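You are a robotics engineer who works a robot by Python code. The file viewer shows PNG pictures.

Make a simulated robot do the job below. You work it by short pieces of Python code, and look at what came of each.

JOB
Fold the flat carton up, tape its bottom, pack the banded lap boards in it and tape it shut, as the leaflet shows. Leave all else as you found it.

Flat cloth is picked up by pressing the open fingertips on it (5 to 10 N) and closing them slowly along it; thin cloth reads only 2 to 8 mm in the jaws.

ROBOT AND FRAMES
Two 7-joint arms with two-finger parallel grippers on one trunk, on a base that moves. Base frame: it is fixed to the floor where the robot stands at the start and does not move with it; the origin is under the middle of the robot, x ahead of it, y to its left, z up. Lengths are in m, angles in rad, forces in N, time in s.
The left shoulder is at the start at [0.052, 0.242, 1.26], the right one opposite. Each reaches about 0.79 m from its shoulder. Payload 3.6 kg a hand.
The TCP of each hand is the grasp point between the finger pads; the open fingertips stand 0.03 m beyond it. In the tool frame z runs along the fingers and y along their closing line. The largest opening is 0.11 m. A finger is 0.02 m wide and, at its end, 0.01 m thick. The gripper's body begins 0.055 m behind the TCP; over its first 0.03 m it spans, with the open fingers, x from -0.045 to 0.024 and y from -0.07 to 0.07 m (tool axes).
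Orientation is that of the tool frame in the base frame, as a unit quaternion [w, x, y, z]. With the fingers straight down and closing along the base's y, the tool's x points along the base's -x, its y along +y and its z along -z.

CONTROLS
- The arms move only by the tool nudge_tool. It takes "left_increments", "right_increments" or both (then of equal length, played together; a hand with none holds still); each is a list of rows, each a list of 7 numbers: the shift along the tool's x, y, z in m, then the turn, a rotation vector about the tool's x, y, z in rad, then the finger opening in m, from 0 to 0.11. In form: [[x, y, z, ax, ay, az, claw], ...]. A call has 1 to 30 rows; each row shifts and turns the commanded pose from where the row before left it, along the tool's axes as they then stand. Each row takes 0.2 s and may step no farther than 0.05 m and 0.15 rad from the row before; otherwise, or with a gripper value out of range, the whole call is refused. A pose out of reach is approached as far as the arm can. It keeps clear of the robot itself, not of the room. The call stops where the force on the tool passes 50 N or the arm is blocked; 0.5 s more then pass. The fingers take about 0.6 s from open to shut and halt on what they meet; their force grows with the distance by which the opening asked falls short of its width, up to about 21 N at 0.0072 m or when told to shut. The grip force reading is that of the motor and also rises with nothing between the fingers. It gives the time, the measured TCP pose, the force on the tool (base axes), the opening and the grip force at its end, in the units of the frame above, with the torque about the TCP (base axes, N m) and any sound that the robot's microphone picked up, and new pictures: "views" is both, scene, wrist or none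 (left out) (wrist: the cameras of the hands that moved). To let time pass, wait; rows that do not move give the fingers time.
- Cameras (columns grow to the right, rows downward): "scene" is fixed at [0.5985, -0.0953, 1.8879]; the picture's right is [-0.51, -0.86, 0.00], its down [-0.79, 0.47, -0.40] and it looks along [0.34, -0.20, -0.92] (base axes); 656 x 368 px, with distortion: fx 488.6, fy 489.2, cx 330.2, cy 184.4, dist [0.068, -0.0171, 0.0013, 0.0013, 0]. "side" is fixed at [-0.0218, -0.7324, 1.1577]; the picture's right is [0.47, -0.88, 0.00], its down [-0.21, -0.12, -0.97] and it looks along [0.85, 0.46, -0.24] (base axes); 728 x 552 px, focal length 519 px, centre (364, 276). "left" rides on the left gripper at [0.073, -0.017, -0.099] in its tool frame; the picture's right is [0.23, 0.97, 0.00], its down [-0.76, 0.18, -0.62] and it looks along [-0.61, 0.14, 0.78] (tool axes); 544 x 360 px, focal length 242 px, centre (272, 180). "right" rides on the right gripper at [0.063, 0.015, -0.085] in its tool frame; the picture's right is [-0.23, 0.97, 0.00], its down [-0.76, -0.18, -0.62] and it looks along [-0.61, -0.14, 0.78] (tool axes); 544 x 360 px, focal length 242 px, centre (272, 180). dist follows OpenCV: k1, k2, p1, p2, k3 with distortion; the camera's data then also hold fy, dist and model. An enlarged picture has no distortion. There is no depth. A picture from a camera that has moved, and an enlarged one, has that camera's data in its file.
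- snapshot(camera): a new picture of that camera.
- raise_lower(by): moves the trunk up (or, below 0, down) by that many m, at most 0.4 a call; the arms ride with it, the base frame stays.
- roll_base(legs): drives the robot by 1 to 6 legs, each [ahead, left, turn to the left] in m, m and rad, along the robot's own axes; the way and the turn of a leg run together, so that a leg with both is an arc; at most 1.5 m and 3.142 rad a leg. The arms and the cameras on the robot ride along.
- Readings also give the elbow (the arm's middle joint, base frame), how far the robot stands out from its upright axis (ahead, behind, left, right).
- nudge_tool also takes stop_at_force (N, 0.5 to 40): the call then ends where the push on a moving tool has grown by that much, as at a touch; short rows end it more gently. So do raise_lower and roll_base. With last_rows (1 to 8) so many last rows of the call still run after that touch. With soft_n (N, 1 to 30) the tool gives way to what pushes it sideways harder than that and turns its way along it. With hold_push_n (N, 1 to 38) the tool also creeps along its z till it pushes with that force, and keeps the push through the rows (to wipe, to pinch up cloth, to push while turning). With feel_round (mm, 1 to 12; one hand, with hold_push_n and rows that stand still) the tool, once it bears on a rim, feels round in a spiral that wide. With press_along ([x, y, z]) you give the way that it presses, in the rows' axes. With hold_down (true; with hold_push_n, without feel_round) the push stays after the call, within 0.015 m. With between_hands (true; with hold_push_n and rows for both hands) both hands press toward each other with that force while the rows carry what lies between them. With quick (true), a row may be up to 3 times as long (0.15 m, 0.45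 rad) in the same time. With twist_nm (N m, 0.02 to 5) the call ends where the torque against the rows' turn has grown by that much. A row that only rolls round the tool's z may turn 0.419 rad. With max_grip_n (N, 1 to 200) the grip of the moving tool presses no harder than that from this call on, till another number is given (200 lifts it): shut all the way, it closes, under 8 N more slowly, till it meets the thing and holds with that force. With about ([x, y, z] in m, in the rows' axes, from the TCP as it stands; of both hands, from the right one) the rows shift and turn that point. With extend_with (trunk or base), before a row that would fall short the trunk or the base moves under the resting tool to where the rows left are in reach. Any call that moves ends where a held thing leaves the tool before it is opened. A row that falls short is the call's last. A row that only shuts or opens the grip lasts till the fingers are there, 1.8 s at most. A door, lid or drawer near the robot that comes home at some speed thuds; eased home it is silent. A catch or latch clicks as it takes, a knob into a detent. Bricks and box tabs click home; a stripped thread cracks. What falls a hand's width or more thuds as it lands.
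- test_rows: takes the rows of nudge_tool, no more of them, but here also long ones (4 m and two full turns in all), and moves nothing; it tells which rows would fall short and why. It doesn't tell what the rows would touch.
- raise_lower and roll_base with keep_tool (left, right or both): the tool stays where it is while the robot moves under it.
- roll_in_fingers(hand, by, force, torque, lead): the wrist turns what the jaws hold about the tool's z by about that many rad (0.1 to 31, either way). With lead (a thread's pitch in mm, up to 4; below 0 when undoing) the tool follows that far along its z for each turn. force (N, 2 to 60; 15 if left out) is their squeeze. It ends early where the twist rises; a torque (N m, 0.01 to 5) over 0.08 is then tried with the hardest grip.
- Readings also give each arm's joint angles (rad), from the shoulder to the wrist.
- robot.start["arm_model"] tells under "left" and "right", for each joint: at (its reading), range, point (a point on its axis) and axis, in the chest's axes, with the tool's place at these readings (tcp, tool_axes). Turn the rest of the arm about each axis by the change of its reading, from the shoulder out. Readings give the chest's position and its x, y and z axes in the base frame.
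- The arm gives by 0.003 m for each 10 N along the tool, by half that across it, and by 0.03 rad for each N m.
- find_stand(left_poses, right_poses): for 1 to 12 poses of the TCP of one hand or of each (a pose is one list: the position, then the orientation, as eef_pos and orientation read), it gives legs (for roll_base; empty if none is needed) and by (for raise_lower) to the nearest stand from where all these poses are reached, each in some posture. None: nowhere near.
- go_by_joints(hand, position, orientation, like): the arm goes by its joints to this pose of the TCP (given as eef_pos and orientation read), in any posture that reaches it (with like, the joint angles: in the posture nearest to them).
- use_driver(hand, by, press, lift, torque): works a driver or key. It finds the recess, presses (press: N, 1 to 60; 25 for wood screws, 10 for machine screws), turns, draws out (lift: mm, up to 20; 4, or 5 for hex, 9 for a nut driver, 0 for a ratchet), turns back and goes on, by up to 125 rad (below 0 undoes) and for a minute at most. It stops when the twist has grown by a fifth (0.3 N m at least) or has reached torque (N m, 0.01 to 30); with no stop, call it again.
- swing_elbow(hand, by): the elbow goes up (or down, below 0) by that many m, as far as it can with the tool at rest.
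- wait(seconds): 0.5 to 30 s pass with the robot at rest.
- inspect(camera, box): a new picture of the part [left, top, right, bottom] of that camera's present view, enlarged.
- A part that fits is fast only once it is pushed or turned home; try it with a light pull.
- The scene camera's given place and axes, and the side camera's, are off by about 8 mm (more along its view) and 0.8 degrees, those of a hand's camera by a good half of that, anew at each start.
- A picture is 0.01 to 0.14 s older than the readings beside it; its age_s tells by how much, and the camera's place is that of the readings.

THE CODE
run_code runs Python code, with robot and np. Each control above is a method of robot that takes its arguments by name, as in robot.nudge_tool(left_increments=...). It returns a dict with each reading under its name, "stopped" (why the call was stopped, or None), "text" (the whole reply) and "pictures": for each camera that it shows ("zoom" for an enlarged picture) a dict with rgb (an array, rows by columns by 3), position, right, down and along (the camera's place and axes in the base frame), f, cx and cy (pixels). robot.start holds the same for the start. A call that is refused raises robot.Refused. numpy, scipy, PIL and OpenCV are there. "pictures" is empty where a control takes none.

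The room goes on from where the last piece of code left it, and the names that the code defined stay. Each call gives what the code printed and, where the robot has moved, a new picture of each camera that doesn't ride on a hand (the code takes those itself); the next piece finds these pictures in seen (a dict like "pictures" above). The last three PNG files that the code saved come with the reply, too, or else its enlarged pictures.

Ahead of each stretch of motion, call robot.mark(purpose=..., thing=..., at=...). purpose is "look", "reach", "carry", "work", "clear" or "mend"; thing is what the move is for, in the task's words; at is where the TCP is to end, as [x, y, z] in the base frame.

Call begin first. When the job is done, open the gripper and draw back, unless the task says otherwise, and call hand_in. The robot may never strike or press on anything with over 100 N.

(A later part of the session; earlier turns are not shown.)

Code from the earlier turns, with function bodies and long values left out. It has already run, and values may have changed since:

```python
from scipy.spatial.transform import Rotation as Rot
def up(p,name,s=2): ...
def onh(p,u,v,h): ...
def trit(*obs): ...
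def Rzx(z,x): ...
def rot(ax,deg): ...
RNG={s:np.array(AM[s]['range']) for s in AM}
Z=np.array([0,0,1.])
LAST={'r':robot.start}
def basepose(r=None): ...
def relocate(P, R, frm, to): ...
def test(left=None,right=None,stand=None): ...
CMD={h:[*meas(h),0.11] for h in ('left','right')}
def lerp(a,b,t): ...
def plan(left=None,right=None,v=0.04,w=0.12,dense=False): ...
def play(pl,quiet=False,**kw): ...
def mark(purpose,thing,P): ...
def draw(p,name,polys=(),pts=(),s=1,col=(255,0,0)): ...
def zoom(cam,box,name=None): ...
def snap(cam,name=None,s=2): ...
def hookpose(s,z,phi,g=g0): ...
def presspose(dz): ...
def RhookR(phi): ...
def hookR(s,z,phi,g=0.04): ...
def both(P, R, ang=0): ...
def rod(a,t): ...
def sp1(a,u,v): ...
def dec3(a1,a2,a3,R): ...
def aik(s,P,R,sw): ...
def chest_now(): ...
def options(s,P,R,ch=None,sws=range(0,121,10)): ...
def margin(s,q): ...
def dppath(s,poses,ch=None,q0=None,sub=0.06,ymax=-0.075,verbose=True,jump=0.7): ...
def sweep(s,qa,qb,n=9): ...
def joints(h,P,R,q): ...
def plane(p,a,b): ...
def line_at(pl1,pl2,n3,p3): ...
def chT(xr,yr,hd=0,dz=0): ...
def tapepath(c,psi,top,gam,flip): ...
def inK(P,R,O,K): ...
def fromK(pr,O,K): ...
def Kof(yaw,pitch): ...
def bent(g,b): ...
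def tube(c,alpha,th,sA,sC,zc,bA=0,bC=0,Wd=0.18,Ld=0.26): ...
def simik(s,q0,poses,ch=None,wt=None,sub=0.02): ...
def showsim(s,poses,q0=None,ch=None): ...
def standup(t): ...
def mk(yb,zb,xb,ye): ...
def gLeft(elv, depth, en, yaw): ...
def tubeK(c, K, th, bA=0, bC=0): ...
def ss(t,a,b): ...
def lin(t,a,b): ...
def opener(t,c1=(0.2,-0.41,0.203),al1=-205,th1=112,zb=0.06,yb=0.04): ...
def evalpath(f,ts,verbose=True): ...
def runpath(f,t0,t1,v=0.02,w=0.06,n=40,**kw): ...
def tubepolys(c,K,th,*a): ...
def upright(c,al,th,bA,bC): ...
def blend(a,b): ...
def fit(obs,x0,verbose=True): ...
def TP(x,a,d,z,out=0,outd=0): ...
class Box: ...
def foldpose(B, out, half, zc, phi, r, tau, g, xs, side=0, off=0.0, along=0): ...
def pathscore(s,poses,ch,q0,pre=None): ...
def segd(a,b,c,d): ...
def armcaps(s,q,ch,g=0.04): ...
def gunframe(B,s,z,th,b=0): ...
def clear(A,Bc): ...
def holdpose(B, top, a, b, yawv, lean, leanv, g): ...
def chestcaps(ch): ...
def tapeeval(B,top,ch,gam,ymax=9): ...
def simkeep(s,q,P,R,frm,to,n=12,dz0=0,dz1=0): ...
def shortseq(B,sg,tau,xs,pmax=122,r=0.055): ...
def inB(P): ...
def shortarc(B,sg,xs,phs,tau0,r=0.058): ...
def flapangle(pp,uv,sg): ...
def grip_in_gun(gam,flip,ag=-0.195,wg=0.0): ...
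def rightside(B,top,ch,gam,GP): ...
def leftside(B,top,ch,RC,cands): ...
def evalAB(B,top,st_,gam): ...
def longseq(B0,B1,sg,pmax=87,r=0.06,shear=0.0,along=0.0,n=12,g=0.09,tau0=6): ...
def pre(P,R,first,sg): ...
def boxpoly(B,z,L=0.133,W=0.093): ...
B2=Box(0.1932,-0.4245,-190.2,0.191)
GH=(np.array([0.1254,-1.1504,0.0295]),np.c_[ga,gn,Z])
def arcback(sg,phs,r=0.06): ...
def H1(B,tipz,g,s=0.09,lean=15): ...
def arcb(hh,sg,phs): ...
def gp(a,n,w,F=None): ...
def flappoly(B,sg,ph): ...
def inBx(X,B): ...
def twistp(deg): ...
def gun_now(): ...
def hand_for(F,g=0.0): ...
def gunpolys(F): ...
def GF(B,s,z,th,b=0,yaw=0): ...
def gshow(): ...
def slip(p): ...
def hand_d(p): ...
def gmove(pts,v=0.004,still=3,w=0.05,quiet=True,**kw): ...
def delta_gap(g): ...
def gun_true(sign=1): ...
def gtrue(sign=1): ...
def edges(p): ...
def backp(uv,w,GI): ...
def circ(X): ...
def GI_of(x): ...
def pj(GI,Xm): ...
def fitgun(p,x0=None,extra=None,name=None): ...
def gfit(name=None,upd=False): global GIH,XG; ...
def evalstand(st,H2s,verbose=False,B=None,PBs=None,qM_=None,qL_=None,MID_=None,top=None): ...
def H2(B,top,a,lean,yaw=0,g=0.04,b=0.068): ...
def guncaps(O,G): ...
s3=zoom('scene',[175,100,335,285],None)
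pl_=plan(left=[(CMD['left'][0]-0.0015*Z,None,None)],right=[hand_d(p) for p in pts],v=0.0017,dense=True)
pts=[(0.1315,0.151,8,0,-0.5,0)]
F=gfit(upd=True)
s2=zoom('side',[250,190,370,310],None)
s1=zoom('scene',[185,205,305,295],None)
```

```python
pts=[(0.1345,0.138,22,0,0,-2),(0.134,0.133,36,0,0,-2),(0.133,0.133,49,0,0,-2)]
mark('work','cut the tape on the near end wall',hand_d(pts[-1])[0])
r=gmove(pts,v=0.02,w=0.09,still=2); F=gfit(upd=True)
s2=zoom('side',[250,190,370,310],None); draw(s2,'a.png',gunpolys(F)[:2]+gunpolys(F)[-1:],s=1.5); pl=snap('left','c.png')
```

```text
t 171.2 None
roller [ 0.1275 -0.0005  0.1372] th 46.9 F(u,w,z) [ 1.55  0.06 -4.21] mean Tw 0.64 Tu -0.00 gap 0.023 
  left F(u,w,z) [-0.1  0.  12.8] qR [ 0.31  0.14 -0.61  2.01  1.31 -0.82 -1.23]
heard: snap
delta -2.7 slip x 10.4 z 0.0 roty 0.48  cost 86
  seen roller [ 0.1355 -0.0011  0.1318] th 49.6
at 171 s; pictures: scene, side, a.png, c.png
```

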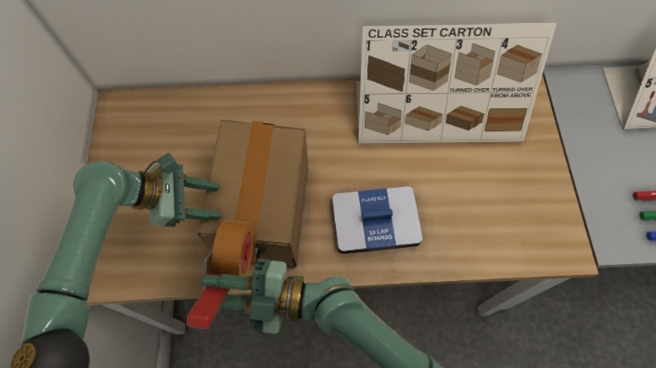

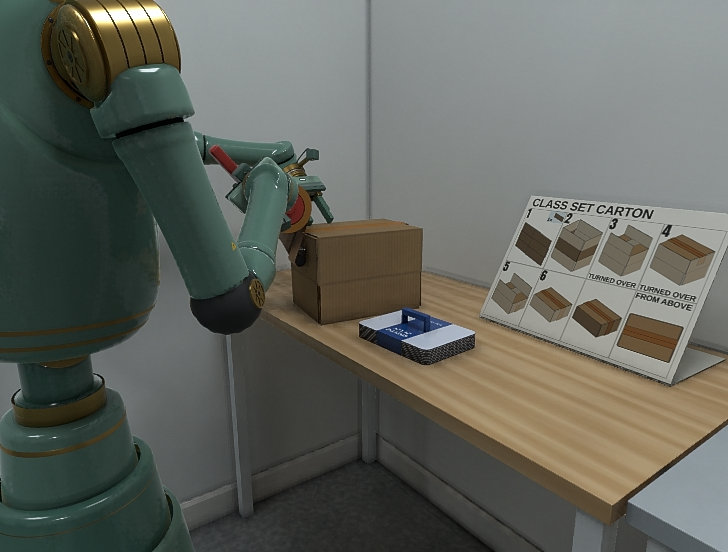

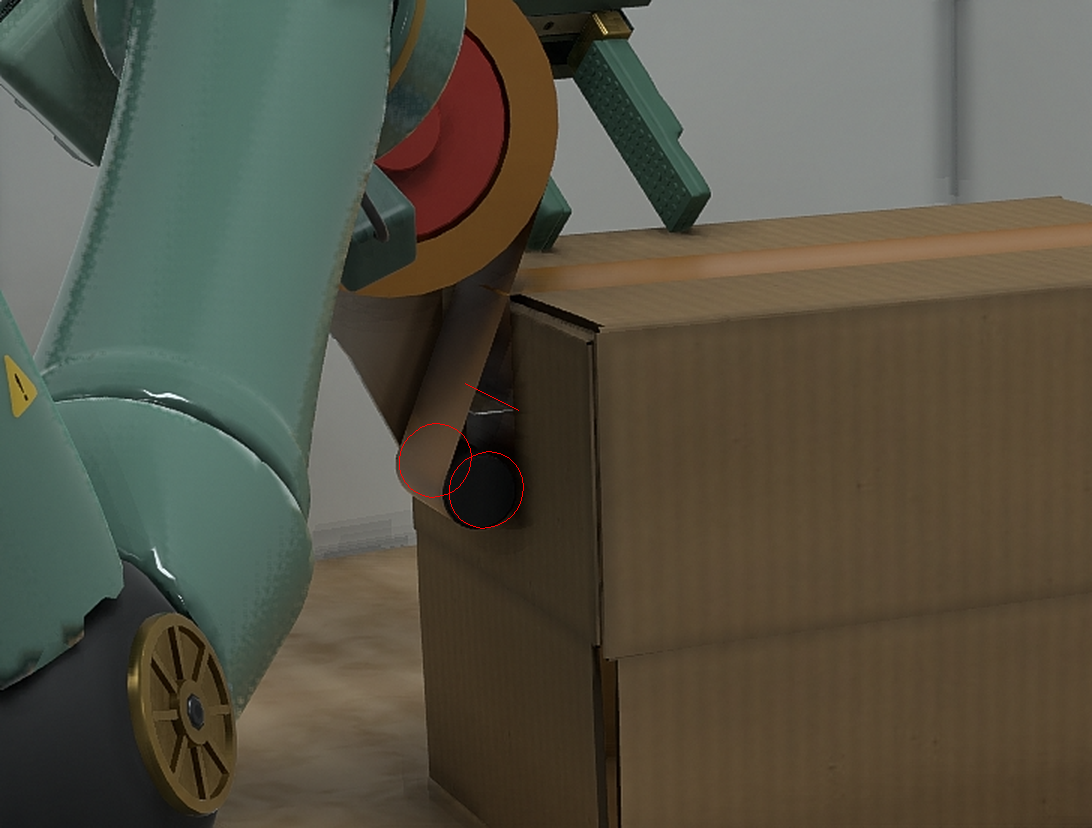

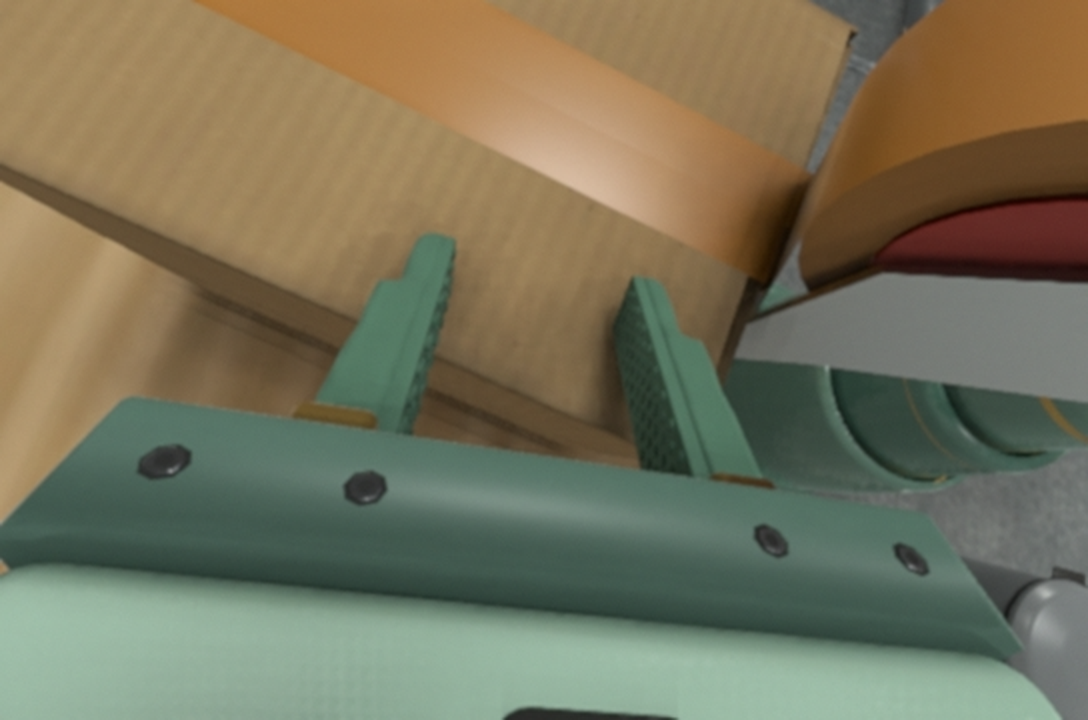

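```python
s3=zoom('scene',[175,100,335,285],None)
B3=Box(0.2005,-0.4255,-189.2,0.191)
draw(s3,'a.png',[boxpoly(B3,0.194,0.1315,0.0915),[B3.P(-0.133,0,0.194),B3.P(0.133,0,0.194)]],s=2)
HW=0.0918; ZA=0.125
def sqpose(c,Rb,sg,tau,xs,out=0.0,g=0.08):
    # c: axis middle; Rb columns (u,w,up) of the carton as it lay; sg=+1 left wall; tau>0: wrist toward the carton's 'up'
    u_,w_,z_=Rb.T; inw=-sg*w_; t=np.radians(tau); z=inw*np.cos(t)-z_*np.sin(t); xu=inw*np.sin(t)+z_*np.cos(t)
    C=c+sg*w_*(HW+out)-0.009*abs(np.sin(t))*inw+0.01*np.sign(tau)*(1-np.cos(t))*z_
    return (C-0.03*z,Rzx(z,xs*xu),g)
def flipseq(Ba,Bb,dirn,tL=35,tR=35,n=19,zend=0.194-ZA):
    L=[];Rr=[];cs=[]
    for i,t in enumerate(np.linspace(0,1,n)):
        ph=180*t; k_=ss(t,0.15,0.85); al=Ba.al*(1-k_)+Bb.al*k_; Bt=Box(*(Ba.c[:2]*(1-k_)+Bb.c[:2]*k_),al,0.191)
        Rb=rot(Bt.w,dirn*ph)@np.c_[Bt.u,Bt.w,Z]
        low=min((Rb@[a,0,z_-ZA])[2] for a in(-0.133,0.133) for z_ in (0,0.195))
        hh=-low+0.022
        hh=max(hh,np.interp(t,[0,0.2,0.5,0.75,1],[ZA+0.022,0.205,0.2,0.172,zend+0.022]))
        c=Bt.c+hh*Z; tb=np.cos(np.radians(ph)); cs.append((c,Rb))
        L.append(sqpose(c,Rb,1,tL*tb,1)); Rr.append(sqpose(c,Rb,-1,tR*tb,-1))
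    return L,Rr,cs
B4=Box(0.182,-0.42,-190,0.104)
qL=np.array(LAST['r']['left_joint angles']); qR=np.array(LAST['r']['right_joint angles'])
GIH=GI_of([0,*XG[1:]]); home=hand_for(GH); print('home',np.round(home[0],3))
def evalflip(st,dirn,verbose=False):
    c=chT(*st); L,Rr,cs=flipseq(B3,B4,dirn,n=9); b0=basepose()
    Rb=np.c_[B3.u,B3.w,Z]; l0=sqpose(B3.c+ZA*Z,Rb,1,35,1); r0=sqpose(B3.c+ZA*Z,Rb,-1,35,-1)
    qRh=simik('right',qR,[(np.array([-0.02,-0.65,0.28]),lerp(CMD['right'],home,0.5)[1]),home,(home[0]+0.08*Z,home[1])],sub=0.04)[-1][0]
    oL=simik('left',qL,[l0]+L+[(L[-1][0]-0.022*Z,L[-1][1])],c,sub=0.04); oR=simik('right',qRh,[r0]+Rr+[(Rr[-1][0]-0.022*Z,Rr[-1][1])],c,sub=0.04)
    if verbose:
        for s,oo in (('l',oL),('r',oR)):
            for q_,e,w_,er in oo: print(s,np.round(q_,2),'m %.2f'%margin(s.replace('l','left') if s=='l' else 'right',q_),np.round(e,2),np.round(w_,2),'%.3f'%er)
    f=lambda s,oo:(round(min(min(margin(s,o[0]),o[0][3]-0.3) for o in oo),2),round(max(o[3] for o in oo),3),round(max(o[1][1] for o in oo),2),round(min(o[1][2] for o in oo),2))
    return f('left',oL),f('right',oR)
for st in [(-0.27,-0.52,0),(-0.27,-0.52,10),(-0.25,-0.46,0),(-0.25,-0.52,-10)]:
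    for dn in (1,-1): print(st,dn,evalflip(st,dn))
```

```text
home [ 0.121 -0.946  0.037]
(-0.27, -0.52, 0) 1 ((np.float64(-0.27), np.float64(1.653), np.float64(-0.07), np.float64(0.34)), (np.float64(0.43), np.float64(0.0), np.float64(-0.84), np.float64(0.2)))
(-0.27, -0.52, 0) -1 ((np.float64(0.0), np.float64(0.119), np.float64(-0.04), np.float64(0.22)), (np.float64(0.0), np.float64(0.228), np.float64(-0.65), np.float64(0.19)))
(-0.27, -0.52, 10) 1 ((np.float64(-0.27), np.float64(1.284), np.float64(-0.11), np.float64(0.33)), (np.float64(0.38), np.float64(0.0), np.float64(-0.87), np.float64(0.2)))
(-0.27, -0.52, 10) -1 ((np.float64(-0.27), np.float64(1.109), np.float64(-0.07), np.float64(0.28)), (np.float64(0.0), np.float64(0.223), np.float64(-0.62), np.float64(0.19)))
(-0.25, -0.46, 0) 1 ((np.float64(-0.14), np.float64(0.812), np.float64(0.02), np.float64(0.3)), (np.float64(0.4), np.float64(0.0), np.float64(-0.83), np.float64(0.21)))
(-0.25, -0.46, 0) -1 ((np.float64(0.0), np.float64(0.0), np.float64(0.01), np.float64(0.21)), (np.float64(0.0), np.float64(0.285), np.float64(-0.63), np.float64(0.18)))
(-0.25, -0.52, -10) 1 ((np.float64(-0.27), np.float64(1.343), np.float64(-0.04), np.float64(0.31)), (np.float64(0.46), np.float64(0.0), np.float64(-0.82), np.float64(0.19)))
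(-0.25, -0.52, -10) -1 ((np.float64(0.0), np.float64(0.087), np.float64(-0.01), np.float64(0.2)), (np.float64(0.0), np.float64(0.24), np.float64(-0.67), np.float64(0.18)))
at 171 s; pictures: a.png
```

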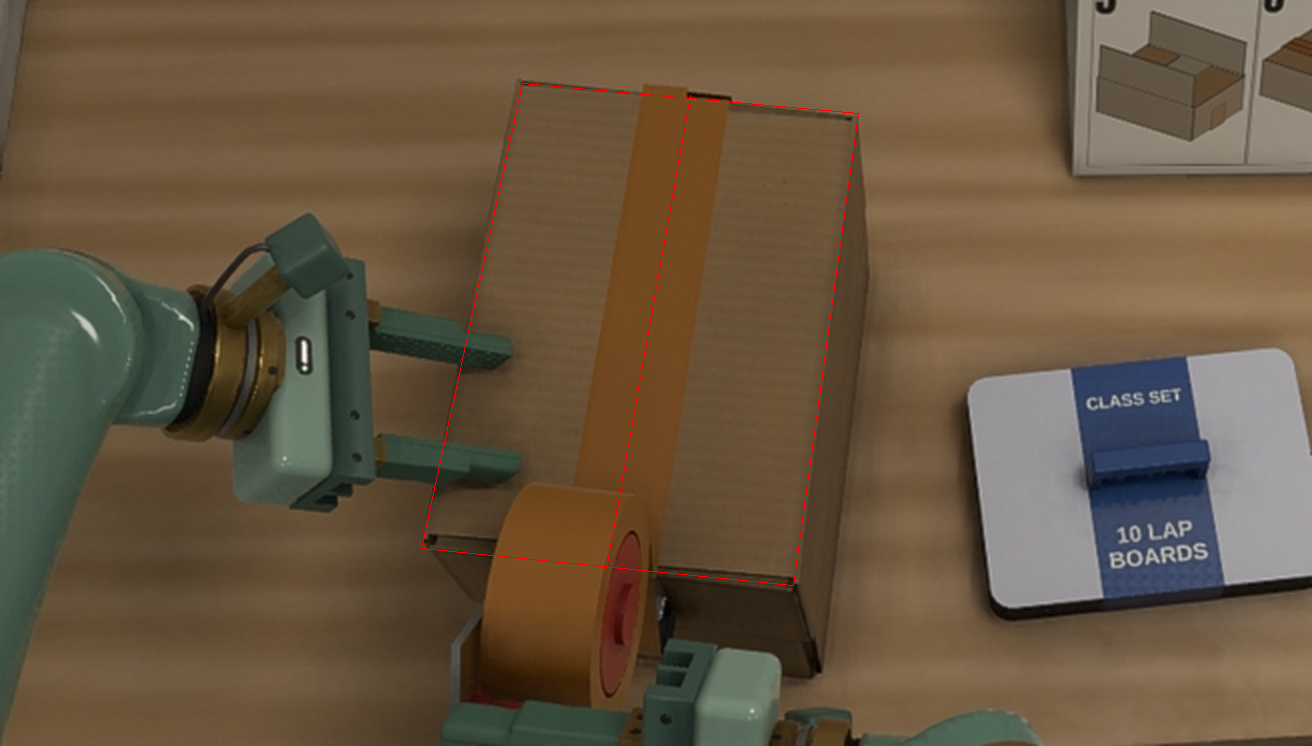

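```python
def flipseq(Ba,Bb,dirn,tL=35,tR=35,n=19,zend=0.194-ZA,xl=-1):
    L=[];Rr=[];cs=[]
    for i,t in enumerate(np.linspace(0,1,n)):
        ph=180*t; k_=ss(t,0.15,0.85); al=Ba.al*(1-k_)+Bb.al*k_; Bt=Box(*(Ba.c[:2]*(1-k_)+Bb.c[:2]*k_),al,0.191)
        Rb=rot(Bt.w,dirn*ph)@np.c_[Bt.u,Bt.w,Z]
        low=min((Rb@[a,0,z_-ZA])[2] for a in(-0.133,0.133) for z_ in (0,0.195))
        hh=max(-low+0.018,np.interp(t,[0,0.2,0.5,0.72,1],[ZA+0.018,0.20,0.19,0.168,zend+0.018]))
        c=Bt.c+hh*Z; tb=np.cos(np.radians(ph)); cs.append((c,Rb))
        L.append(sqpose(c,Rb,1,tL*tb,xl)); Rr.append(sqpose(c,Rb,-1,tR*tb,-1))
    return L,Rr,cs
Rb=np.c_[B3.u,B3.w,Z]; l0=sqpose(B3.c+ZA*Z,Rb,1,35,-1)
for st in [(-0.27,-0.52,0),(-0.27,-0.52,10),(-0.27,-0.56,10),(-0.25,-0.56,20)]:
    c=chT(*st); print(st)
    L,Rr,cs=flipseq(B3,B4,1,n=9)
    for sw,q0,e,w_ in options('left',l0[0],l0[1],c,(10,30,50,70)):
        oo=simik('left',q0,L+[(L[-1][0]-0.018*Z,L[-1][1])],c,sub=0.04)
        print('  ',sw,np.round(q0,2),'m',round(min(min(margin('left',o[0]),o[0][3]-0.3) for o in oo),2),'err',round(max(o[3] for o in oo),3),'elb y',round(max(o[1][1] for o in oo),2),'wr y',round(max(o[2][1] for o in oo),2),'end',np.round(oo[-1][0],2))
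```

```text
(-0.27, -0.52, 0)
   10 [ 0.62  0.25  0.06  1.18  2.12 -2.47 -0.65] m 0.0 err 0.13 elb y -0.13 wr y -0.11 end [ 0.6   0.46 -0.35  1.07  2.17 -1.98  2.08]
   30 [ 0.64  0.43 -0.24  1.18  2.2  -2.13 -0.83] m 0.0 err 0.13 elb y -0.13 wr y -0.11 end [ 0.6   0.46 -0.35  1.07  2.17 -1.98  2.08]
   30 [ 0.64  0.43 -0.24  1.18 -2.42  2.13  0.84] m 0.0 err 0.275 elb y -0.15 wr y -0.11 end [ 0.52  0.15  0.26  1.19 -2.86  2.5   3.  ]
   50 [ 0.72  0.6  -0.58  1.18  2.33 -1.84 -0.99] m 0.0 err 0.13 elb y -0.11 wr y -0.11 end [ 0.6   0.46 -0.35  1.07  2.17 -1.98  2.08]
   50 [ 0.72  0.6  -0.58  1.18 -1.98  1.84  0.99] m 0.0 err 0.275 elb y -0.11 wr y -0.11 end [ 0.52  0.15  0.26  1.19 -2.86  2.5   3.  ]
   70 [ 0.89  0.74 -0.98  1.18  2.51 -1.59 -1.16] m 0.0 err 0.13 elb y -0.08 wr y -0.11 end [ 0.6   0.46 -0.35  1.07  2.17 -1.98  2.08]
   70 [ 0.89  0.74 -0.98  1.18 -1.57  1.59  1.04] m 0.0 err 0.308 elb y -0.03 wr y -0.11 end [ 1.68  0.51 -2.57  1.2   0.22  1.19  3.  ]
(-0.27, -0.52, 10)
   10 [ 0.82  0.11 -0.12  0.88  1.98 -2.35 -0.85] m -0.27 err 1.788 elb y -0.03 wr y 0.19 end [ 2.97  0.86  0.12  0.03  1.62 -2.06 -3.  ]
   30 [ 0.87  0.25 -0.45  0.88  2.15 -2.11 -0.96] m -0.27 err 1.584 elb y -0.16 wr y -0.12 end [ 2.97  0.03  0.42  0.03  1.85 -2.01 -3.  ]
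   30 [ 0.87  0.25 -0.45  0.88 -2.43  2.11  0.74] m -0.27 err 0.52 elb y -0.16 wr y -0.12 end [ 1.01 -0.1  -2.17  0.03 -1.13  2.61  2.97]
   50 [ 0.95  0.37 -0.79  0.88  2.35 -1.88 -1.08] m -0.08 err 0.048 elb y -0.13 wr y -0.11 end [ 0.84 -0.12  0.53  0.74  1.38 -2.54  2.07]
   50 [ 0.95  0.37 -0.79  0.88 -2.    1.88  0.86] m -0.27 err 0.52 elb y -0.13 wr y -0.12 end [ 1.01 -0.1  -2.17  0.03 -1.13  2.61  2.97]
   70 [ 1.08  0.45 -1.16  0.88  2.58 -1.68 -1.22] m -0.08 err 0.048 elb y -0.11 wr y -0.11 end [ 0.84 -0.12  0.53  0.74  1.38 -2.54  2.07]
   70 [ 1.08  0.45 -1.16  0.88 -1.59  1.68  0.9 ] m -0.27 err 0.52 elb y -0.11 wr y -0.12 end [ 1.01 -0.1  -2.17  0.03 -1.13  2.61  2.97]
(-0.27, -0.56, 10)
   10 [ 0.88  0.16 -0.08  0.78  2.01 -2.41 -0.89] m -0.21 err 0.079 elb y -0.16 wr y -0.11 end [ 0.91  0.29 -0.54  0.6   2.19 -2.05  1.88]
   30 [ 0.91  0.29 -0.41  0.78  2.19 -2.19 -1.  ] m -0.27 err 1.328 elb y -0.19 wr y -0.1 end [ 2.97  0.14  0.52  0.03  1.99 -2.15 -3.  ]
   30 [ 0.91  0.29 -0.41  0.78 -2.49  2.19  0.6 ] m -0.27 err 0.463 elb y -0.19 wr y -0.11 end [ 1.08  0.03 -2.16  0.03 -0.93  2.31  3.  ]
   50 [ 0.98  0.39 -0.76  0.78  2.4  -1.98 -1.12] m -0.07 err 0.097 elb y -0.16 wr y -0.11 end [ 0.86  0.16 -0.09  0.6   1.87 -2.26  1.97]
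   50 [ 0.98  0.39 -0.76  0.78 -2.05  1.98  0.72] m -0.23 err 0.256 elb y -0.08 wr y -0.11 end [ 1.51  0.29 -2.57  0.76  0.01  1.5   3.  ]
   70 [ 1.09  0.46 -1.14  0.78  2.63 -1.8  -1.26] m -0.07 err 0.096 elb y -0.14 wr y -0.11 end [ 0.86  0.16 -0.09  0.6   1.87 -2.26  1.97]
   70 [ 1.09  0.46 -1.14  0.78 -1.64  1.8   0.76] m -0.27 err 0.463 elb y -0.15 wr y -0.12 end [ 1.08  0.03 -2.16  0.03 -0.93  2.31  3.  ]
(-0.25, -0.56, 20)
   10 [ 1.06 -0.01 -0.19  0.44  1.86 -2.27 -1.14] m -0.27 err 2.042 elb y -0.07 wr y 0.15 end [ 2.97 -0.4  -1.44  0.03 -0.74  2.86 -1.21]
   30 [ 1.09  0.06 -0.54  0.44  2.13 -2.15 -1.18] m -0.12 err 0.095 elb y -0.19 wr y -0.11 end [ 1.06  0.03 -0.47  0.28  1.98 -2.08  1.75]
   30 [ 1.09  0.06 -0.54  0.44 -2.51  2.15  0.46] m -0.23 err 0.187 elb y -0.19 wr y -0.1 end [ 1.14 -0.02 -0.11  0.07 -2.86  2.04  3.  ]
   50 [ 1.13  0.12 -0.88  0.44  2.4  -2.04 -1.25] m -0.12 err 0.112 elb y -0.19 wr y -0.11 end [ 1.05  0.02 -0.37  0.28  1.89 -2.1   1.76]
   50 [ 1.13  0.12 -0.88  0.44 -2.1   2.04  0.53] m -0.13 err 0.227 elb y -0.1 wr y -0.11 end [ 1.31  0.03 -2.57  0.28 -0.22  1.79  3.  ]
   70 [ 1.2   0.15 -1.23  0.44  2.69 -1.93 -1.33] m -0.12 err 0.104 elb y -0.18 wr y -0.11 end [ 1.06  0.03 -0.47  0.28  1.98 -2.08  1.75]
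   70 [ 1.2   0.15 -1.23  0.44 -1.7   1.93  0.56] m -0.27 err 0.227 elb y -0.1 wr y -0.11 end [ 1.31  0.03 -2.57  0.28 -0.22  1.79  3.  ]
at 171 s; pictures: none, as the robot has not moved
```

```python
def bestopt(s,P,R,c,sws=(10,30,50,70)):
    op=[o for o in options(s,P,R,c,sws) if o[1][5]<0 and o[2][1]<-0.085]
    if not op: return -1,None
    f=lambda o:min(np.min(np.minimum(o[1]-RNG[s][:,0],RNG[s][:,1]-o[1])[:6]),o[1][3]-0.35)
    o=max(op,key=f); return f(o),o
res=[]
for xr in (-0.23,-0.29):
 for yr in (-0.56,-0.50,-0.44):
  for hd in (-15,0,15):
   c=chT(xr,yr,hd)
   for al in (-190,-178,-166):
    for cx,cy in ((0.18,-0.42),(0.13,-0.42),(0.13,-0.48),(0.18,-0.48)):
        Bt=Box(cx,cy,al,0.19); Rb=rot(Bt.w,90)@np.c_[Bt.u,Bt.w,Z]; cc=Bt.c+0.19*Z
        l=sqpose(cc,Rb,1,0,-1); r_=sqpose(cc,Rb,-1,0,-1)
        a=bestopt('left',l[0],l[1],c)[0]
        if a<0.1: continue
        b=bestopt('right',r_[0],r_[1],c)[0]; res.append((round(min(a,b),2),round(a,2),round(b,2),(xr,yr,hd),al,cx,cy))
res.sort(key=lambda x:-x[0])
for x_ in res[:25]: print(x_)
```

```text
(np.float64(0.47), np.float64(0.47), np.float64(0.49), (-0.29, -0.5, 0), -178, 0.18, -0.48)
(np.float64(0.47), np.float64(0.47), np.float64(0.49), (-0.29, -0.44, 0), -178, 0.18, -0.42)
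(np.float64(0.46), np.float64(0.48), np.float64(0.46), (-0.23, -0.56, 0), -166, 0.18, -0.48)
(np.float64(0.46), np.float64(0.46), np.float64(0.5), (-0.23, -0.5, 0), -178, 0.18, -0.48)
(np.float64(0.46), np.float64(0.48), np.float64(0.46), (-0.23, -0.5, 0), -166, 0.18, -0.42)
(np.float64(0.46), np.float64(0.46), np.float64(0.5), (-0.23, -0.44, 0), -178, 0.18, -0.42)
(np.float64(0.46), np.float64(0.46), np.float64(0.5), (-0.29, -0.5, 0), -178, 0.13, -0.48)
(np.float64(0.46), np.float64(0.46), np.float64(0.5), (-0.29, -0.44, 0), -178, 0.13, -0.42)
(np.float64(0.45), np.float64(0.48), np.float64(0.45), (-0.29, -0.56, 0), -166, 0.13, -0.48)
(np.float64(0.45), np.float64(0.48), np.float64(0.45), (-0.29, -0.5, 0), -166, 0.13, -0.42)
(np.float64(0.44), np.float64(0.5), np.float64(0.44), (-0.23, -0.56, 15), -166, 0.13, -0.48)
(np.float64(0.44), np.float64(0.44), np.float64(0.5), (-0.23, -0.5, 0), -178, 0.13, -0.48)
(np.float64(0.44), np.float64(0.5), np.float64(0.44), (-0.23, -0.5, 15), -166, 0.13, -0.42)
(np.float64(0.44), np.float64(0.44), np.float64(0.5), (-0.23, -0.44, 0), -178, 0.13, -0.42)
(np.float64(0.44), np.float64(0.51), np.float64(0.44), (-0.29, -0.56, 0), -166, 0.18, -0.48)
(np.float64(0.44), np.float64(0.44), np.float64(0.52), (-0.29, -0.56, 15), -166, 0.18, -0.42)
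(np.float64(0.44), np.float64(0.51), np.float64(0.44), (-0.29, -0.5, 0), -166, 0.18, -0.42)
(np.float64(0.44), np.float64(0.47), np.float64(0.44), (-0.29, -0.5, 15), -178, 0.13, -0.48)
(np.float64(0.44), np.float64(0.47), np.float64(0.44), (-0.29, -0.44, 15), -178, 0.13, -0.42)
(np.float64(0.43), np.float64(0.48), np.float64(0.43), (-0.23, -0.5, 15), -178, 0.18, -0.48)
(np.float64(0.43), np.float64(0.43), np.float64(0.5), (-0.23, -0.44, 0), -190, 0.13, -0.48)
(np.float64(0.43), np.float64(0.43), np.float64(0.53), (-0.23, -0.44, 0), -190, 0.18, -0.48)
(np.float64(0.43), np.float64(0.48), np.float64(0.43), (-0.23, -0.44, 15), -178, 0.18, -0.42)
(np.float64(0.43), np.float64(0.43), np.float64(0.44), (-0.29, -0.5, 15), -178, 0.18, -0.48)
(np.float64(0.43), np.float64(0.43), np.float64(0.44), (-0.29, -0.44, 15), -178, 0.18, -0.42)
at 171 s; pictures: none, as the robot has not moved
```

```python
def flipseq(Ba,Bb,dirn=1,tL=35,tR=35,n=25,zend=0.194-ZA,xl=-1,mid=(0.18,-0.442,-174)):
    L=[];Rr=[];cs=[]
    a=np.r_[Ba.c[:2],Ba.al]; b=np.r_[Bb.c[:2],Bb.al]; m=np.array(mid)
    for i,t in enumerate(np.linspace(0,1,n)):
        ph=180*t; p=a+(m-a)*ss(t,0.0,0.4)+(b-m)*ss(t,0.6,1.0); Bt=Box(*p,0.191)
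        Rb=rot(Bt.w,dirn*ph)@np.c_[Bt.u,Bt.w,Z]
        low=min((Rb@[a_,0,z_-ZA])[2] for a_ in(-0.133,0.133) for z_ in (0,0.195))
        hh=max(-low+0.018,np.interp(t,[0,0.2,0.5,0.72,1],[ZA+0.018,0.20,0.19,0.168,zend+0.018]))
        c=Bt.c+hh*Z; tb=np.cos(np.radians(ph)); cs.append((c,Rb))
        L.append(sqpose(c,Rb,1,tL*tb,xl)); Rr.append(sqpose(c,Rb,-1,tR*tb,-1))
    return L,Rr,cs
ST3=(-0.25,-0.51,2); c3=chT(*ST3); b0=basepose()
Rb=np.c_[B3.u,B3.w,Z]
lpre=sqpose(B3.c+(ZA+0.03)*Z,Rb,1,40,-1,0.035); rpre=sqpose(B3.c+(ZA+0.03)*Z,Rb,-1,40,-1,0.04)
lrel=(*relocate(lpre[0],lpre[1],ST3,b0),0.08); rrel=(*relocate(rpre[0],rpre[1],ST3,b0),0.08)
print('lrel',np.round(lrel[0],3),inBx(lrel[0],B3),'rrel',np.round(rrel[0],3),inBx(rrel[0],B3))
PL,RL,_=CMD['left']; a0=(PL+0.03*Z+0.015*B3.w,RL,0.05)
rv=Rot.from_matrix(RL.T@lrel[1]).as_rotvec(); print('left turn',np.round(rv,2))
wl=[a0]
for t in (0.25,0.5,0.75,1.0):
    Rz_=rot([0,0,1],-180*t); Rend=lrel[1]@rot([0,0,1],180)
    wl.append((a0[0]*(1-t)+lrel[0]*t+0.02*np.sin(np.pi*t)*(Z+B3.w),lerp((PL,RL,0),(PL,Rend,0),t)[1]@Rz_,0.08))
oL=showsim('left',wl)
out=hand_d((0.165,0.14,52,0,0,-2))
wr=[out,(np.array([-0.075,-0.55,0.33]),lerp(out,home,0.25)[1],0),(np.array([0.0,-0.76,0.27]),lerp(out,home,0.62)[1],0),(home[0]+[-0.01,0.02,0.075],lerp(out,home,0.97)[1],0),(home[0]+0.02*Z,home[1],0)]
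oR=showsim('right',wr+[home,(home[0]+0.07*Z,home[1]),(np.array([0.06,-0.78,0.17]),lerp(home,rrel,0.5)[1]),rrel])
for p in plan(right=wr,v=0.045,w=0.13,dense=True)['right']:
    F=(p[0]+p[1]@GIH[0],p[1]@GIH[1]); print(np.round(p[0],3),'roller',np.round(F[0],3),inBx(F[0],B3),'roll',np.round(gp(-0.105,0.058,0,F),3),'chest %.3f'%clear(guncaps(*F),chestcaps(chest_now()))[0])
L,Rr,cs=flipseq(B3,B4,n=13)
l0=sqpose(B3.c+ZA*Z,Rb,1,35,-1); r0=sqpose(B3.c+ZA*Z,Rb,-1,35,-1)
o1=showsim('left',[l0]+L+[(L[-1][0]-0.018*Z,L[-1][1])],oL[-1][0],c3); o2=showsim('right',[r0]+Rr+[(Rr[-1][0]-0.018*Z,Rr[-1][1])],oR[-1][0],c3)
```

```text
lrel [-0.005 -0.233  0.177] [0.2334 0.1572 0.1766] rrel [-0.011 -0.549  0.177] [ 0.1887 -0.1557  0.1766]
left turn [-0.08 -0.14 -3.06]
l [ 1.38  0.3  -1.22  0.62  2.51 -1.63  2.16] m 0.36 elb [-0.15 -0.17  0.41] wr [ 0.14 -0.18  0.38] err 0.000
l [ 1.37  0.51 -1.36  0.89  2.62 -1.56  2.92] m 0.08 elb [-0.18 -0.12  0.41] wr [ 0.1  -0.14  0.37] err 0.000
l [ 1.61  0.6  -1.96  0.98  2.86 -1.44  3.  ] m 0.00 elb [-0.19 -0.09  0.46] wr [ 0.08 -0.11  0.36] err 0.209
l [ 1.37  0.18 -1.24  0.03  2.86 -2.64  3.  ] m 0.00 elb [-0.14 -0.21  0.4 ] wr [ 0.11 -0.09  0.32] err 0.519
l [ 2.48 -0.4  -1.42  0.03  2.67 -2.59 -0.24] m 0.00 elb [-0.22 -0.4   0.69] wr [-0.02 -0.46  0.88] err 0.880
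r [ 0.27  0.11 -0.62  2.09  1.23 -0.86 -1.09] m 0.42 elb [-0.27 -0.77  0.18] wr [-0.1  -0.57  0.32] err 0.000
r [ 0.3   0.63 -0.34  2.48  1.49 -1.27 -0.48] m 0.03 elb [-0.24 -0.92  0.23] wr [-0.12 -0.72  0.4 ] err 0.000
r [ 0.23  1.2  -0.12  2.15  2.   -1.5  -0.65] m 0.36 elb [-0.25 -1.04  0.37] wr [-0.03 -0.86  0.43] err 0.000
r [ 0.65  0.9  -0.49  1.26  1.62 -1.86 -0.95] m 1.00 elb [-0.18 -0.97  0.32] wr [ 0.11 -0.94  0.3 ] err 0.000
r [ 0.69  0.79 -0.51  0.99  1.45 -1.71 -1.14] m 0.95 elb [-0.16 -0.95  0.31] wr [ 0.12 -0.95  0.25] err 0.000
r [ 0.7   0.75 -0.52  0.91  1.4  -1.65 -1.21] m 0.87 elb [-0.16 -0.94  0.3 ] wr [ 0.12 -0.95  0.23] err 0.000
r [ 0.7   0.86 -0.49  1.14  1.56 -1.87 -1.  ] m 0.99 elb [-0.17 -0.96  0.32] wr [ 0.12 -0.95  0.3 ] err 0.000
r [ 0.53  0.92 -0.42  1.68  1.96 -1.83 -0.53] m 0.83 elb [-0.2  -0.98  0.31] wr [ 0.06 -0.86  0.34] err 0.000
r [ 0.39  0.52 -0.49  1.94  1.64 -1.48 -0.3 ] m 0.57 elb [-0.22 -0.89  0.22] wr [-0.01 -0.69  0.3 ] err 0.000
[-0.071 -0.402  0.319] roller [ 0.034 -0.421  0.144] [ 0.1653 -0.0222  0.1441] roll [ 0.013 -0.412  0.262] chest 0.168
[-0.072 -0.445  0.322] roller [ 0.026 -0.483  0.146] [ 0.1632 -0.0846  0.1465] roll [ 0.009 -0.463  0.264] chest 0.154
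[-0.073 -0.488  0.325] roller [ 0.018 -0.545  0.151] [ 0.1615 -0.147   0.1509] roll [ 0.006 -0.513  0.266] chest 0.145
[-0.075 -0.531  0.329] roller [ 0.009 -0.606  0.157] [ 0.1601 -0.2091  0.1574] roll [ 0.002 -0.563  0.269] chest 0.140
[-0.067 -0.572  0.324] roller [ 0.009 -0.666  0.158] [ 0.1509 -0.2679  0.1579] roll [ 0.007 -0.612  0.265] chest 0.148
[-0.053 -0.612  0.312] roller [ 0.015 -0.723  0.154] [ 0.1359 -0.3237  0.1544] roll [ 0.018 -0.659  0.255] chest 0.168
[-0.039 -0.651  0.301] roller [ 0.02  -0.78   0.153] [ 0.1211 -0.3784  0.1531] roll [ 0.029 -0.705  0.247] chest 0.190
[-0.025 -0.691  0.29 ] roller [ 0.026 -0.835  0.154] [ 0.1064 -0.4319  0.1537] roll [ 0.04  -0.751  0.239] chest 0.215
[-0.011 -0.73   0.279] roller [ 0.033 -0.888  0.156] [ 0.0918 -0.4839  0.1562] roll [ 0.051 -0.797  0.232] chest 0.242
[ 0.005 -0.767  0.263] roller [ 0.04  -0.937  0.156] [ 0.0761 -0.5309  0.1559] roll [ 0.063 -0.839  0.221] chest 0.272
[ 0.024 -0.795  0.237] roller [ 0.053 -0.975  0.143] [ 0.0576 -0.566   0.1434] roll [ 0.079 -0.872  0.199] chest 0.304
[ 0.043 -0.823  0.21 ] roller [ 0.066 -1.011  0.132] [ 0.0389 -0.5996  0.1318] roll [ 0.096 -0.904  0.177] chest 0.336
[ 0.061 -0.852  0.183] roller [ 0.08  -1.046  0.121] [ 0.0201 -0.6318  0.121 ] roll [ 0.112 -0.936  0.156] chest 0.368
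[ 0.08  -0.88   0.156] roller [ 0.094 -1.079  0.111] [ 0.001  -0.6623  0.1109] roll [ 0.129 -0.967  0.135] chest 0.402
[ 0.099 -0.908  0.129] roller [ 0.108 -1.111  0.101] [-0.0182 -0.6912  0.1014] roll [ 0.146 -0.998  0.114] chest 0.438
[ 0.114 -0.931  0.097] roller [ 0.119 -1.135  0.083] [-0.0335 -0.7137  0.0831] roll [ 0.159 -1.022  0.087] chest 0.469
[ 0.121 -0.946  0.057] roller [ 0.125 -1.15   0.05 ] [-0.0418 -0.7276  0.0495] roll [ 0.166 -1.037  0.05 ] chest 0.494
l [ 1.6  -0.4  -1.21  0.03  2.86 -2.73 -1.91] m 0.00 elb [ 0.08 -0.4   0.47] wr [ 0.35 -0.49  0.45] err 0.794
l [ 1.6  -0.4  -1.15  0.03  2.86 -2.75 -1.92] m 0.00 elb [ 0.08 -0.4   0.48] wr [ 0.35 -0.49  0.46] err 0.799
l [ 1.79 -0.4  -0.96  0.03  2.86 -2.86 -1.67] m 0.00 elb [ 0.07 -0.4   0.53] wr [ 0.35 -0.49  0.56] err 0.875
l [ 2.29 -0.4  -0.7   0.03  2.86 -2.86 -1.5 ] m 0.00 elb [ 0.01 -0.4   0.66] wr [ 0.24 -0.49  0.81] err 1.192
l [ 2.97 -0.4  -0.46  0.03  2.85 -2.79 -2.91] m 0.00 elb [-0.15 -0.4   0.76] wr [-0.06 -0.5   1.02] err 1.323
l [ 2.97 -0.09  0.34  0.03  1.78 -1.49 -3.  ] m 0.00 elb [-0.15 -0.28  0.79] wr [-0.06 -0.31  1.06] err 1.574
l [ 2.97  1.29  0.21  0.03  1.81 -2.14 -3.  ] m 0.00 elb [-0.22  0.03  0.57] wr [-0.19  0.31  0.64] err 1.453
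l [ 1.04  2.5   1.48  0.03  1.9  -2.16 -3.  ] m 0.00 elb [-0.43 -0.11  0.64] wr [-0.62  0.07  0.76] err 1.643
l [ 1.61  2.57  1.84  0.03  1.77 -1.79 -3.  ] m 0.00 elb [-0.49 -0.13  0.49] wr [-0.73  0.03  0.5 ] err 1.611
l [ 2.89  2.57  1.55  0.03  2.67 -2.86 -2.56] m 0.00 elb [-0.31 -0.12  0.22] wr [-0.39  0.05  0.  ] err 1.380
l [ 2.97  2.57  2.57  0.03  2.86 -2.86 -0.32] m 0.00 elb [-0.26 -0.11  0.21] wr [-0.34  0.05 -0.01] err 0.937
l [ 2.97  2.57  2.56  0.03  2.86 -2.86  0.04] m 0.00 elb [-0.26 -0.11  0.21] wr [-0.34  0.05 -0.01] err 0.933
l [ 2.97  2.57  2.47  0.03  2.86 -2.86  0.17] m 0.00 elb [-0.26 -0.11  0.21] wr [-0.34  0.05 -0.01] err 0.971
l [ 2.97  2.57  2.39  0.03  2.86 -2.86  0.34] m 0.00 elb [-0.26 -0.12  0.21] wr [-0.34  0.05 -0.01] err 0.992
l [ 2.97  2.57  2.39  0.03  2.86 -2.86  0.39] m 0.00 elb [-0.26 -0.12  0.21] wr [-0.34  0.05 -0.01] err 0.987
r [ 0.35  0.38 -0.5   1.81  1.56 -1.37 -0.47] m 0.71 elb [-0.09 -0.85  0.2 ] wr [ 0.16 -0.7   0.25] err 0.000
r [ 0.37  0.4  -0.5   1.85  1.57 -1.4  -0.41] m 0.66 elb [-0.08 -0.85  0.21] wr [ 0.16 -0.7   0.27] err 0.000
r [ 0.51  0.43 -0.54  1.75  1.87 -1.53 -0.21] m 0.76 elb [-0.04 -0.86  0.23] wr [ 0.19 -0.71  0.29] err 0.000
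r [ 0.62  0.44 -0.58  1.58  2.17 -1.64 -0.11] m 0.69 elb [-0.02 -0.86  0.24] wr [ 0.23 -0.72  0.29] err 0.000
r [ 0.68  0.42 -0.61  1.4   2.43 -1.74 -0.03] m 0.43 elb [-0.   -0.85  0.25] wr [ 0.26 -0.73  0.27] err 0.000
r [ 0.68  0.4  -0.64  1.26  2.6  -1.78  0.07] m 0.26 elb [-0.   -0.85  0.25] wr [ 0.26 -0.74  0.23] err 0.000
r [ 0.61  0.42 -0.63  1.27  2.65 -1.66  0.2 ] m 0.21 elb [-0.02 -0.85  0.24] wr [ 0.25 -0.75  0.2 ] err 0.000
r [ 0.5   0.46 -0.61  1.4   2.6  -1.42  0.35] m 0.27 elb [-0.05 -0.87  0.23] wr [ 0.21 -0.75  0.19] err 0.000
r [ 0.41  0.54 -0.63  1.55  2.48 -1.13  0.54] m 0.38 elb [-0.07 -0.89  0.23] wr [ 0.18 -0.75  0.19] err 0.000
r [ 0.39  0.64 -0.72  1.72  2.27 -0.81  0.84] m 0.59 elb [-0.08 -0.92  0.24] wr [ 0.15 -0.75  0.21] err 0.000
r [ 0.52  0.78 -0.98  1.88  1.87 -0.46  1.39] m 0.63 elb [-0.07 -0.95  0.27] wr [ 0.12 -0.73  0.23] err 0.000
r [ 0.59  0.79 -1.08  1.97  1.3  -0.49  2.27] m 0.55 elb [-0.06 -0.95  0.28] wr [ 0.11 -0.71  0.24] err 0.000
r [ 0.59  0.73 -1.07  1.94  1.27 -0.66  2.61] m 0.39 elb [-0.05 -0.93  0.27] wr [ 0.11 -0.69  0.24] err 0.000
r [ 0.64  0.68 -1.12  1.79  1.55 -0.72  2.61] m 0.39 elb [-0.04 -0.92  0.27] wr [ 0.13 -0.69  0.22] err 0.000
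r [ 0.62  0.66 -1.13  1.73  1.57 -0.7   2.53] m 0.47 elb [-0.04 -0.92  0.26] wr [ 0.13 -0.69  0.2 ] err 0.000
at 171 s; pictures: none, as the robot has not moved
```

```python
wl=[a0]
for t in (0.25,0.5,0.75,1.0):
    Rend=lrel[1]@rot([0,0,1],-180)
    wl.append((a0[0]*(1-t)+lrel[0]*t+np.sin(np.pi*t)*(0.03*Z+0.012*B3.w),lerp((PL,RL,0),(PL,Rend,0),t)[1]@rot([0,0,1],180*t),0.08))
oL=showsim('left',wl)
for p in plan(left=wl,v=0.03,w=0.25,dense=True)['left']:
    tips=[p[0]+p[1]@[sx*0.01,sy*(p[2]/2+0.01),0.03] for sx in(-1,1) for sy in (-1,1)]; lo=min(tips,key=lambda t:t[2]); print('   low tip',inBx(lo,B3))
wr=[out,(np.array([-0.062,-0.55,0.32]),lerp(out,home,0.2)[1],0),(np.array([0.02,-0.76,0.26]),lerp(out,home,0.62)[1],0),(home[0]+[-0.008,0.015,0.07],lerp(out,home,0.97)[1],0),(home[0]+0.02*Z,home[1],0)]
oR=showsim('right',wr)
for p in plan(right=wr,v=0.045,w=0.13,dense=True)['right'][:6]:
    F=(p[0]+p[1]@GIH[0],p[1]@GIH[1]); print(inBx(F[0],B3),inBx(gp(-0.105,0.058,0,F),B3))
o1=showsim('left',[l0]+L+[(L[-1][0]-0.018*Z,L[-1][1])],oL[-1][0],c3)
test(left=wl,right=wr)
```

```text
l [ 1.38  0.3  -1.22  0.62  2.51 -1.63  2.16] m 0.36 elb [-0.15 -0.17  0.41] wr [ 0.14 -0.18  0.38] err 0.000
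l [ 1.27  0.48 -1.08  0.92  2.44 -1.68  1.48] m 0.42 elb [-0.19 -0.12  0.38] wr [ 0.1  -0.15  0.38] err 0.000
l [ 1.12  0.58 -0.9   1.11  2.4  -1.77  0.76] m 0.47 elb [-0.22 -0.1   0.36] wr [ 0.07 -0.12  0.37] err 0.000
l [ 0.93  0.63 -0.71  1.24  2.35 -1.86 -0.01] m 0.51 elb [-0.25 -0.08  0.32] wr [ 0.03 -0.1   0.34] err 0.000
l [ 0.72  0.63 -0.51  1.33  2.3  -1.97 -0.81] m 0.56 elb [-0.29 -0.09  0.29] wr [-0.   -0.09  0.3 ] err 0.000
   low tip [0.0292 0.0909 0.2131]
   low tip [0.1088 0.085  0.2139]
   low tip [0.1218 0.0981 0.2082]
   low tip [0.1323 0.1122 0.202 ]
   low tip [0.1387 0.1257 0.1957]
   low tip [0.1409 0.1361 0.1898]
   low tip [0.142  0.1449 0.1859]
   low tip [0.1425 0.1519 0.184 ]
   low tip [0.1628 0.1539 0.1763]
   low tip [0.1632 0.1581 0.1697]
   low tip [0.164  0.1604 0.1651]
   low tip [0.1657 0.1601 0.1607]
   low tip [0.1688 0.1574 0.1559]
   low tip [0.174  0.1532 0.1524]
   low tip [0.2806 0.1338 0.1497]
r [ 0.27  0.11 -0.62  2.09  1.23 -0.86 -1.09] m 0.42 elb [-0.27 -0.77  0.18] wr [-0.1  -0.57  0.32] err 0.000
r [ 0.24  0.63 -0.33  2.41  1.52 -1.13 -0.69] m 0.10 elb [-0.25 -0.93  0.23] wr [-0.1  -0.73  0.38] err 0.000
r [ 0.35  1.18 -0.25  2.07  1.99 -1.49 -0.7 ] m 0.44 elb [-0.24 -1.03  0.37] wr [-0.01 -0.86  0.42] err 0.000
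r [ 0.67  0.91 -0.53  1.22  1.63 -1.82 -0.98] m 1.05 elb [-0.18 -0.97  0.32] wr [ 0.11 -0.94  0.3 ] err 0.000
r [ 0.71  0.8  -0.56  0.99  1.47 -1.69 -1.14] m 0.95 elb [-0.16 -0.95  0.31] wr [ 0.12 -0.95  0.25] err 0.000
[ 0.1638 -0.0195  0.1432] [ 0.1861 -0.0154  0.261 ]
[ 0.1576 -0.0767  0.1428] [ 0.1779 -0.0629  0.2602]
[ 0.1517 -0.1339  0.1438] [ 0.1699 -0.1105  0.26  ]
[ 0.146 -0.191  0.146] [ 0.1619 -0.1581  0.2602]
[ 0.1353 -0.2484  0.1445] [ 0.1484 -0.2041  0.2552]
[ 0.12   -0.3057  0.1405] [ 0.1294 -0.2483  0.2454]
l [ 0.66  0.54 -0.49  1.27  2.26 -1.9  -0.9 ] m 0.61 elb [-0.04 -0.11  0.26] wr [ 0.24 -0.15  0.25] err 0.000
l [ 0.67  0.56 -0.49  1.31  2.28 -1.91 -0.85] m 0.58 elb [-0.04 -0.11  0.27] wr [ 0.24 -0.15  0.27] err 0.000
l [ 0.8   0.59 -0.63  1.25  2.49 -2.02 -0.55] m 0.37 elb [-0.02 -0.1   0.29] wr [ 0.27 -0.15  0.29] err 0.000
l [ 0.83  0.62 -0.7   1.23  2.66 -2.03 -0.31] m 0.20 elb [-0.02 -0.09  0.3 ] wr [ 0.27 -0.15  0.29] err 0.000
l [ 0.75  0.66 -0.7   1.28  2.77 -1.92 -0.15] m 0.09 elb [-0.04 -0.08  0.29] wr [ 0.25 -0.14  0.27] err 0.000
l [ 0.61  0.69 -0.65  1.33  2.82 -1.76 -0.04] m 0.04 elb [-0.07 -0.08  0.28] wr [ 0.21 -0.13  0.23] err 0.000
l [ 0.48  0.71 -0.6   1.4   2.84 -1.59  0.08] m 0.02 elb [-0.1  -0.07  0.26] wr [ 0.18 -0.13  0.2 ] err 0.000
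l [ 0.37  0.76 -0.59  1.51  2.84 -1.34  0.18] m 0.02 elb [-0.12 -0.06  0.26] wr [ 0.15 -0.13  0.19] err 0.000
l [ 0.3   0.86 -0.63  1.64  2.81 -1.04  0.28] m 0.05 elb [-0.15 -0.04  0.27] wr [ 0.11 -0.14  0.19] err 0.000
l [ 0.33  0.97 -0.75  1.76  2.75 -0.77  0.47] m 0.11 elb [-0.15 -0.02  0.3 ] wr [ 0.1  -0.14  0.21] err 0.000
l [ 0.53  1.05 -0.96  1.77  2.65 -0.69  0.81] m 0.21 elb [-0.12 -0.01  0.33] wr [ 0.11 -0.14  0.23] err 0.000
l [ 0.77  1.03 -1.17  1.68  2.56 -0.82  1.22] m 0.30 elb [-0.09 -0.01  0.35] wr [ 0.15 -0.14  0.24] err 0.000
l [ 0.94  0.93 -1.31  1.49  2.58 -1.07  1.52] m 0.29 elb [-0.05 -0.03  0.35] wr [ 0.19 -0.14  0.24] err 0.000
l [ 1.03  0.78 -1.41  1.23  2.68 -1.32  1.72] m 0.18 elb [-0.02 -0.06  0.34] wr [ 0.23 -0.15  0.22] err 0.000
l [ 1.    0.75 -1.41  1.16  2.68 -1.33  1.68] m 0.18 elb [-0.01 -0.07  0.33] wr [ 0.23 -0.15  0.2 ] err 0.000
every row is in reach
at 171 s; pictures: scene, side
```

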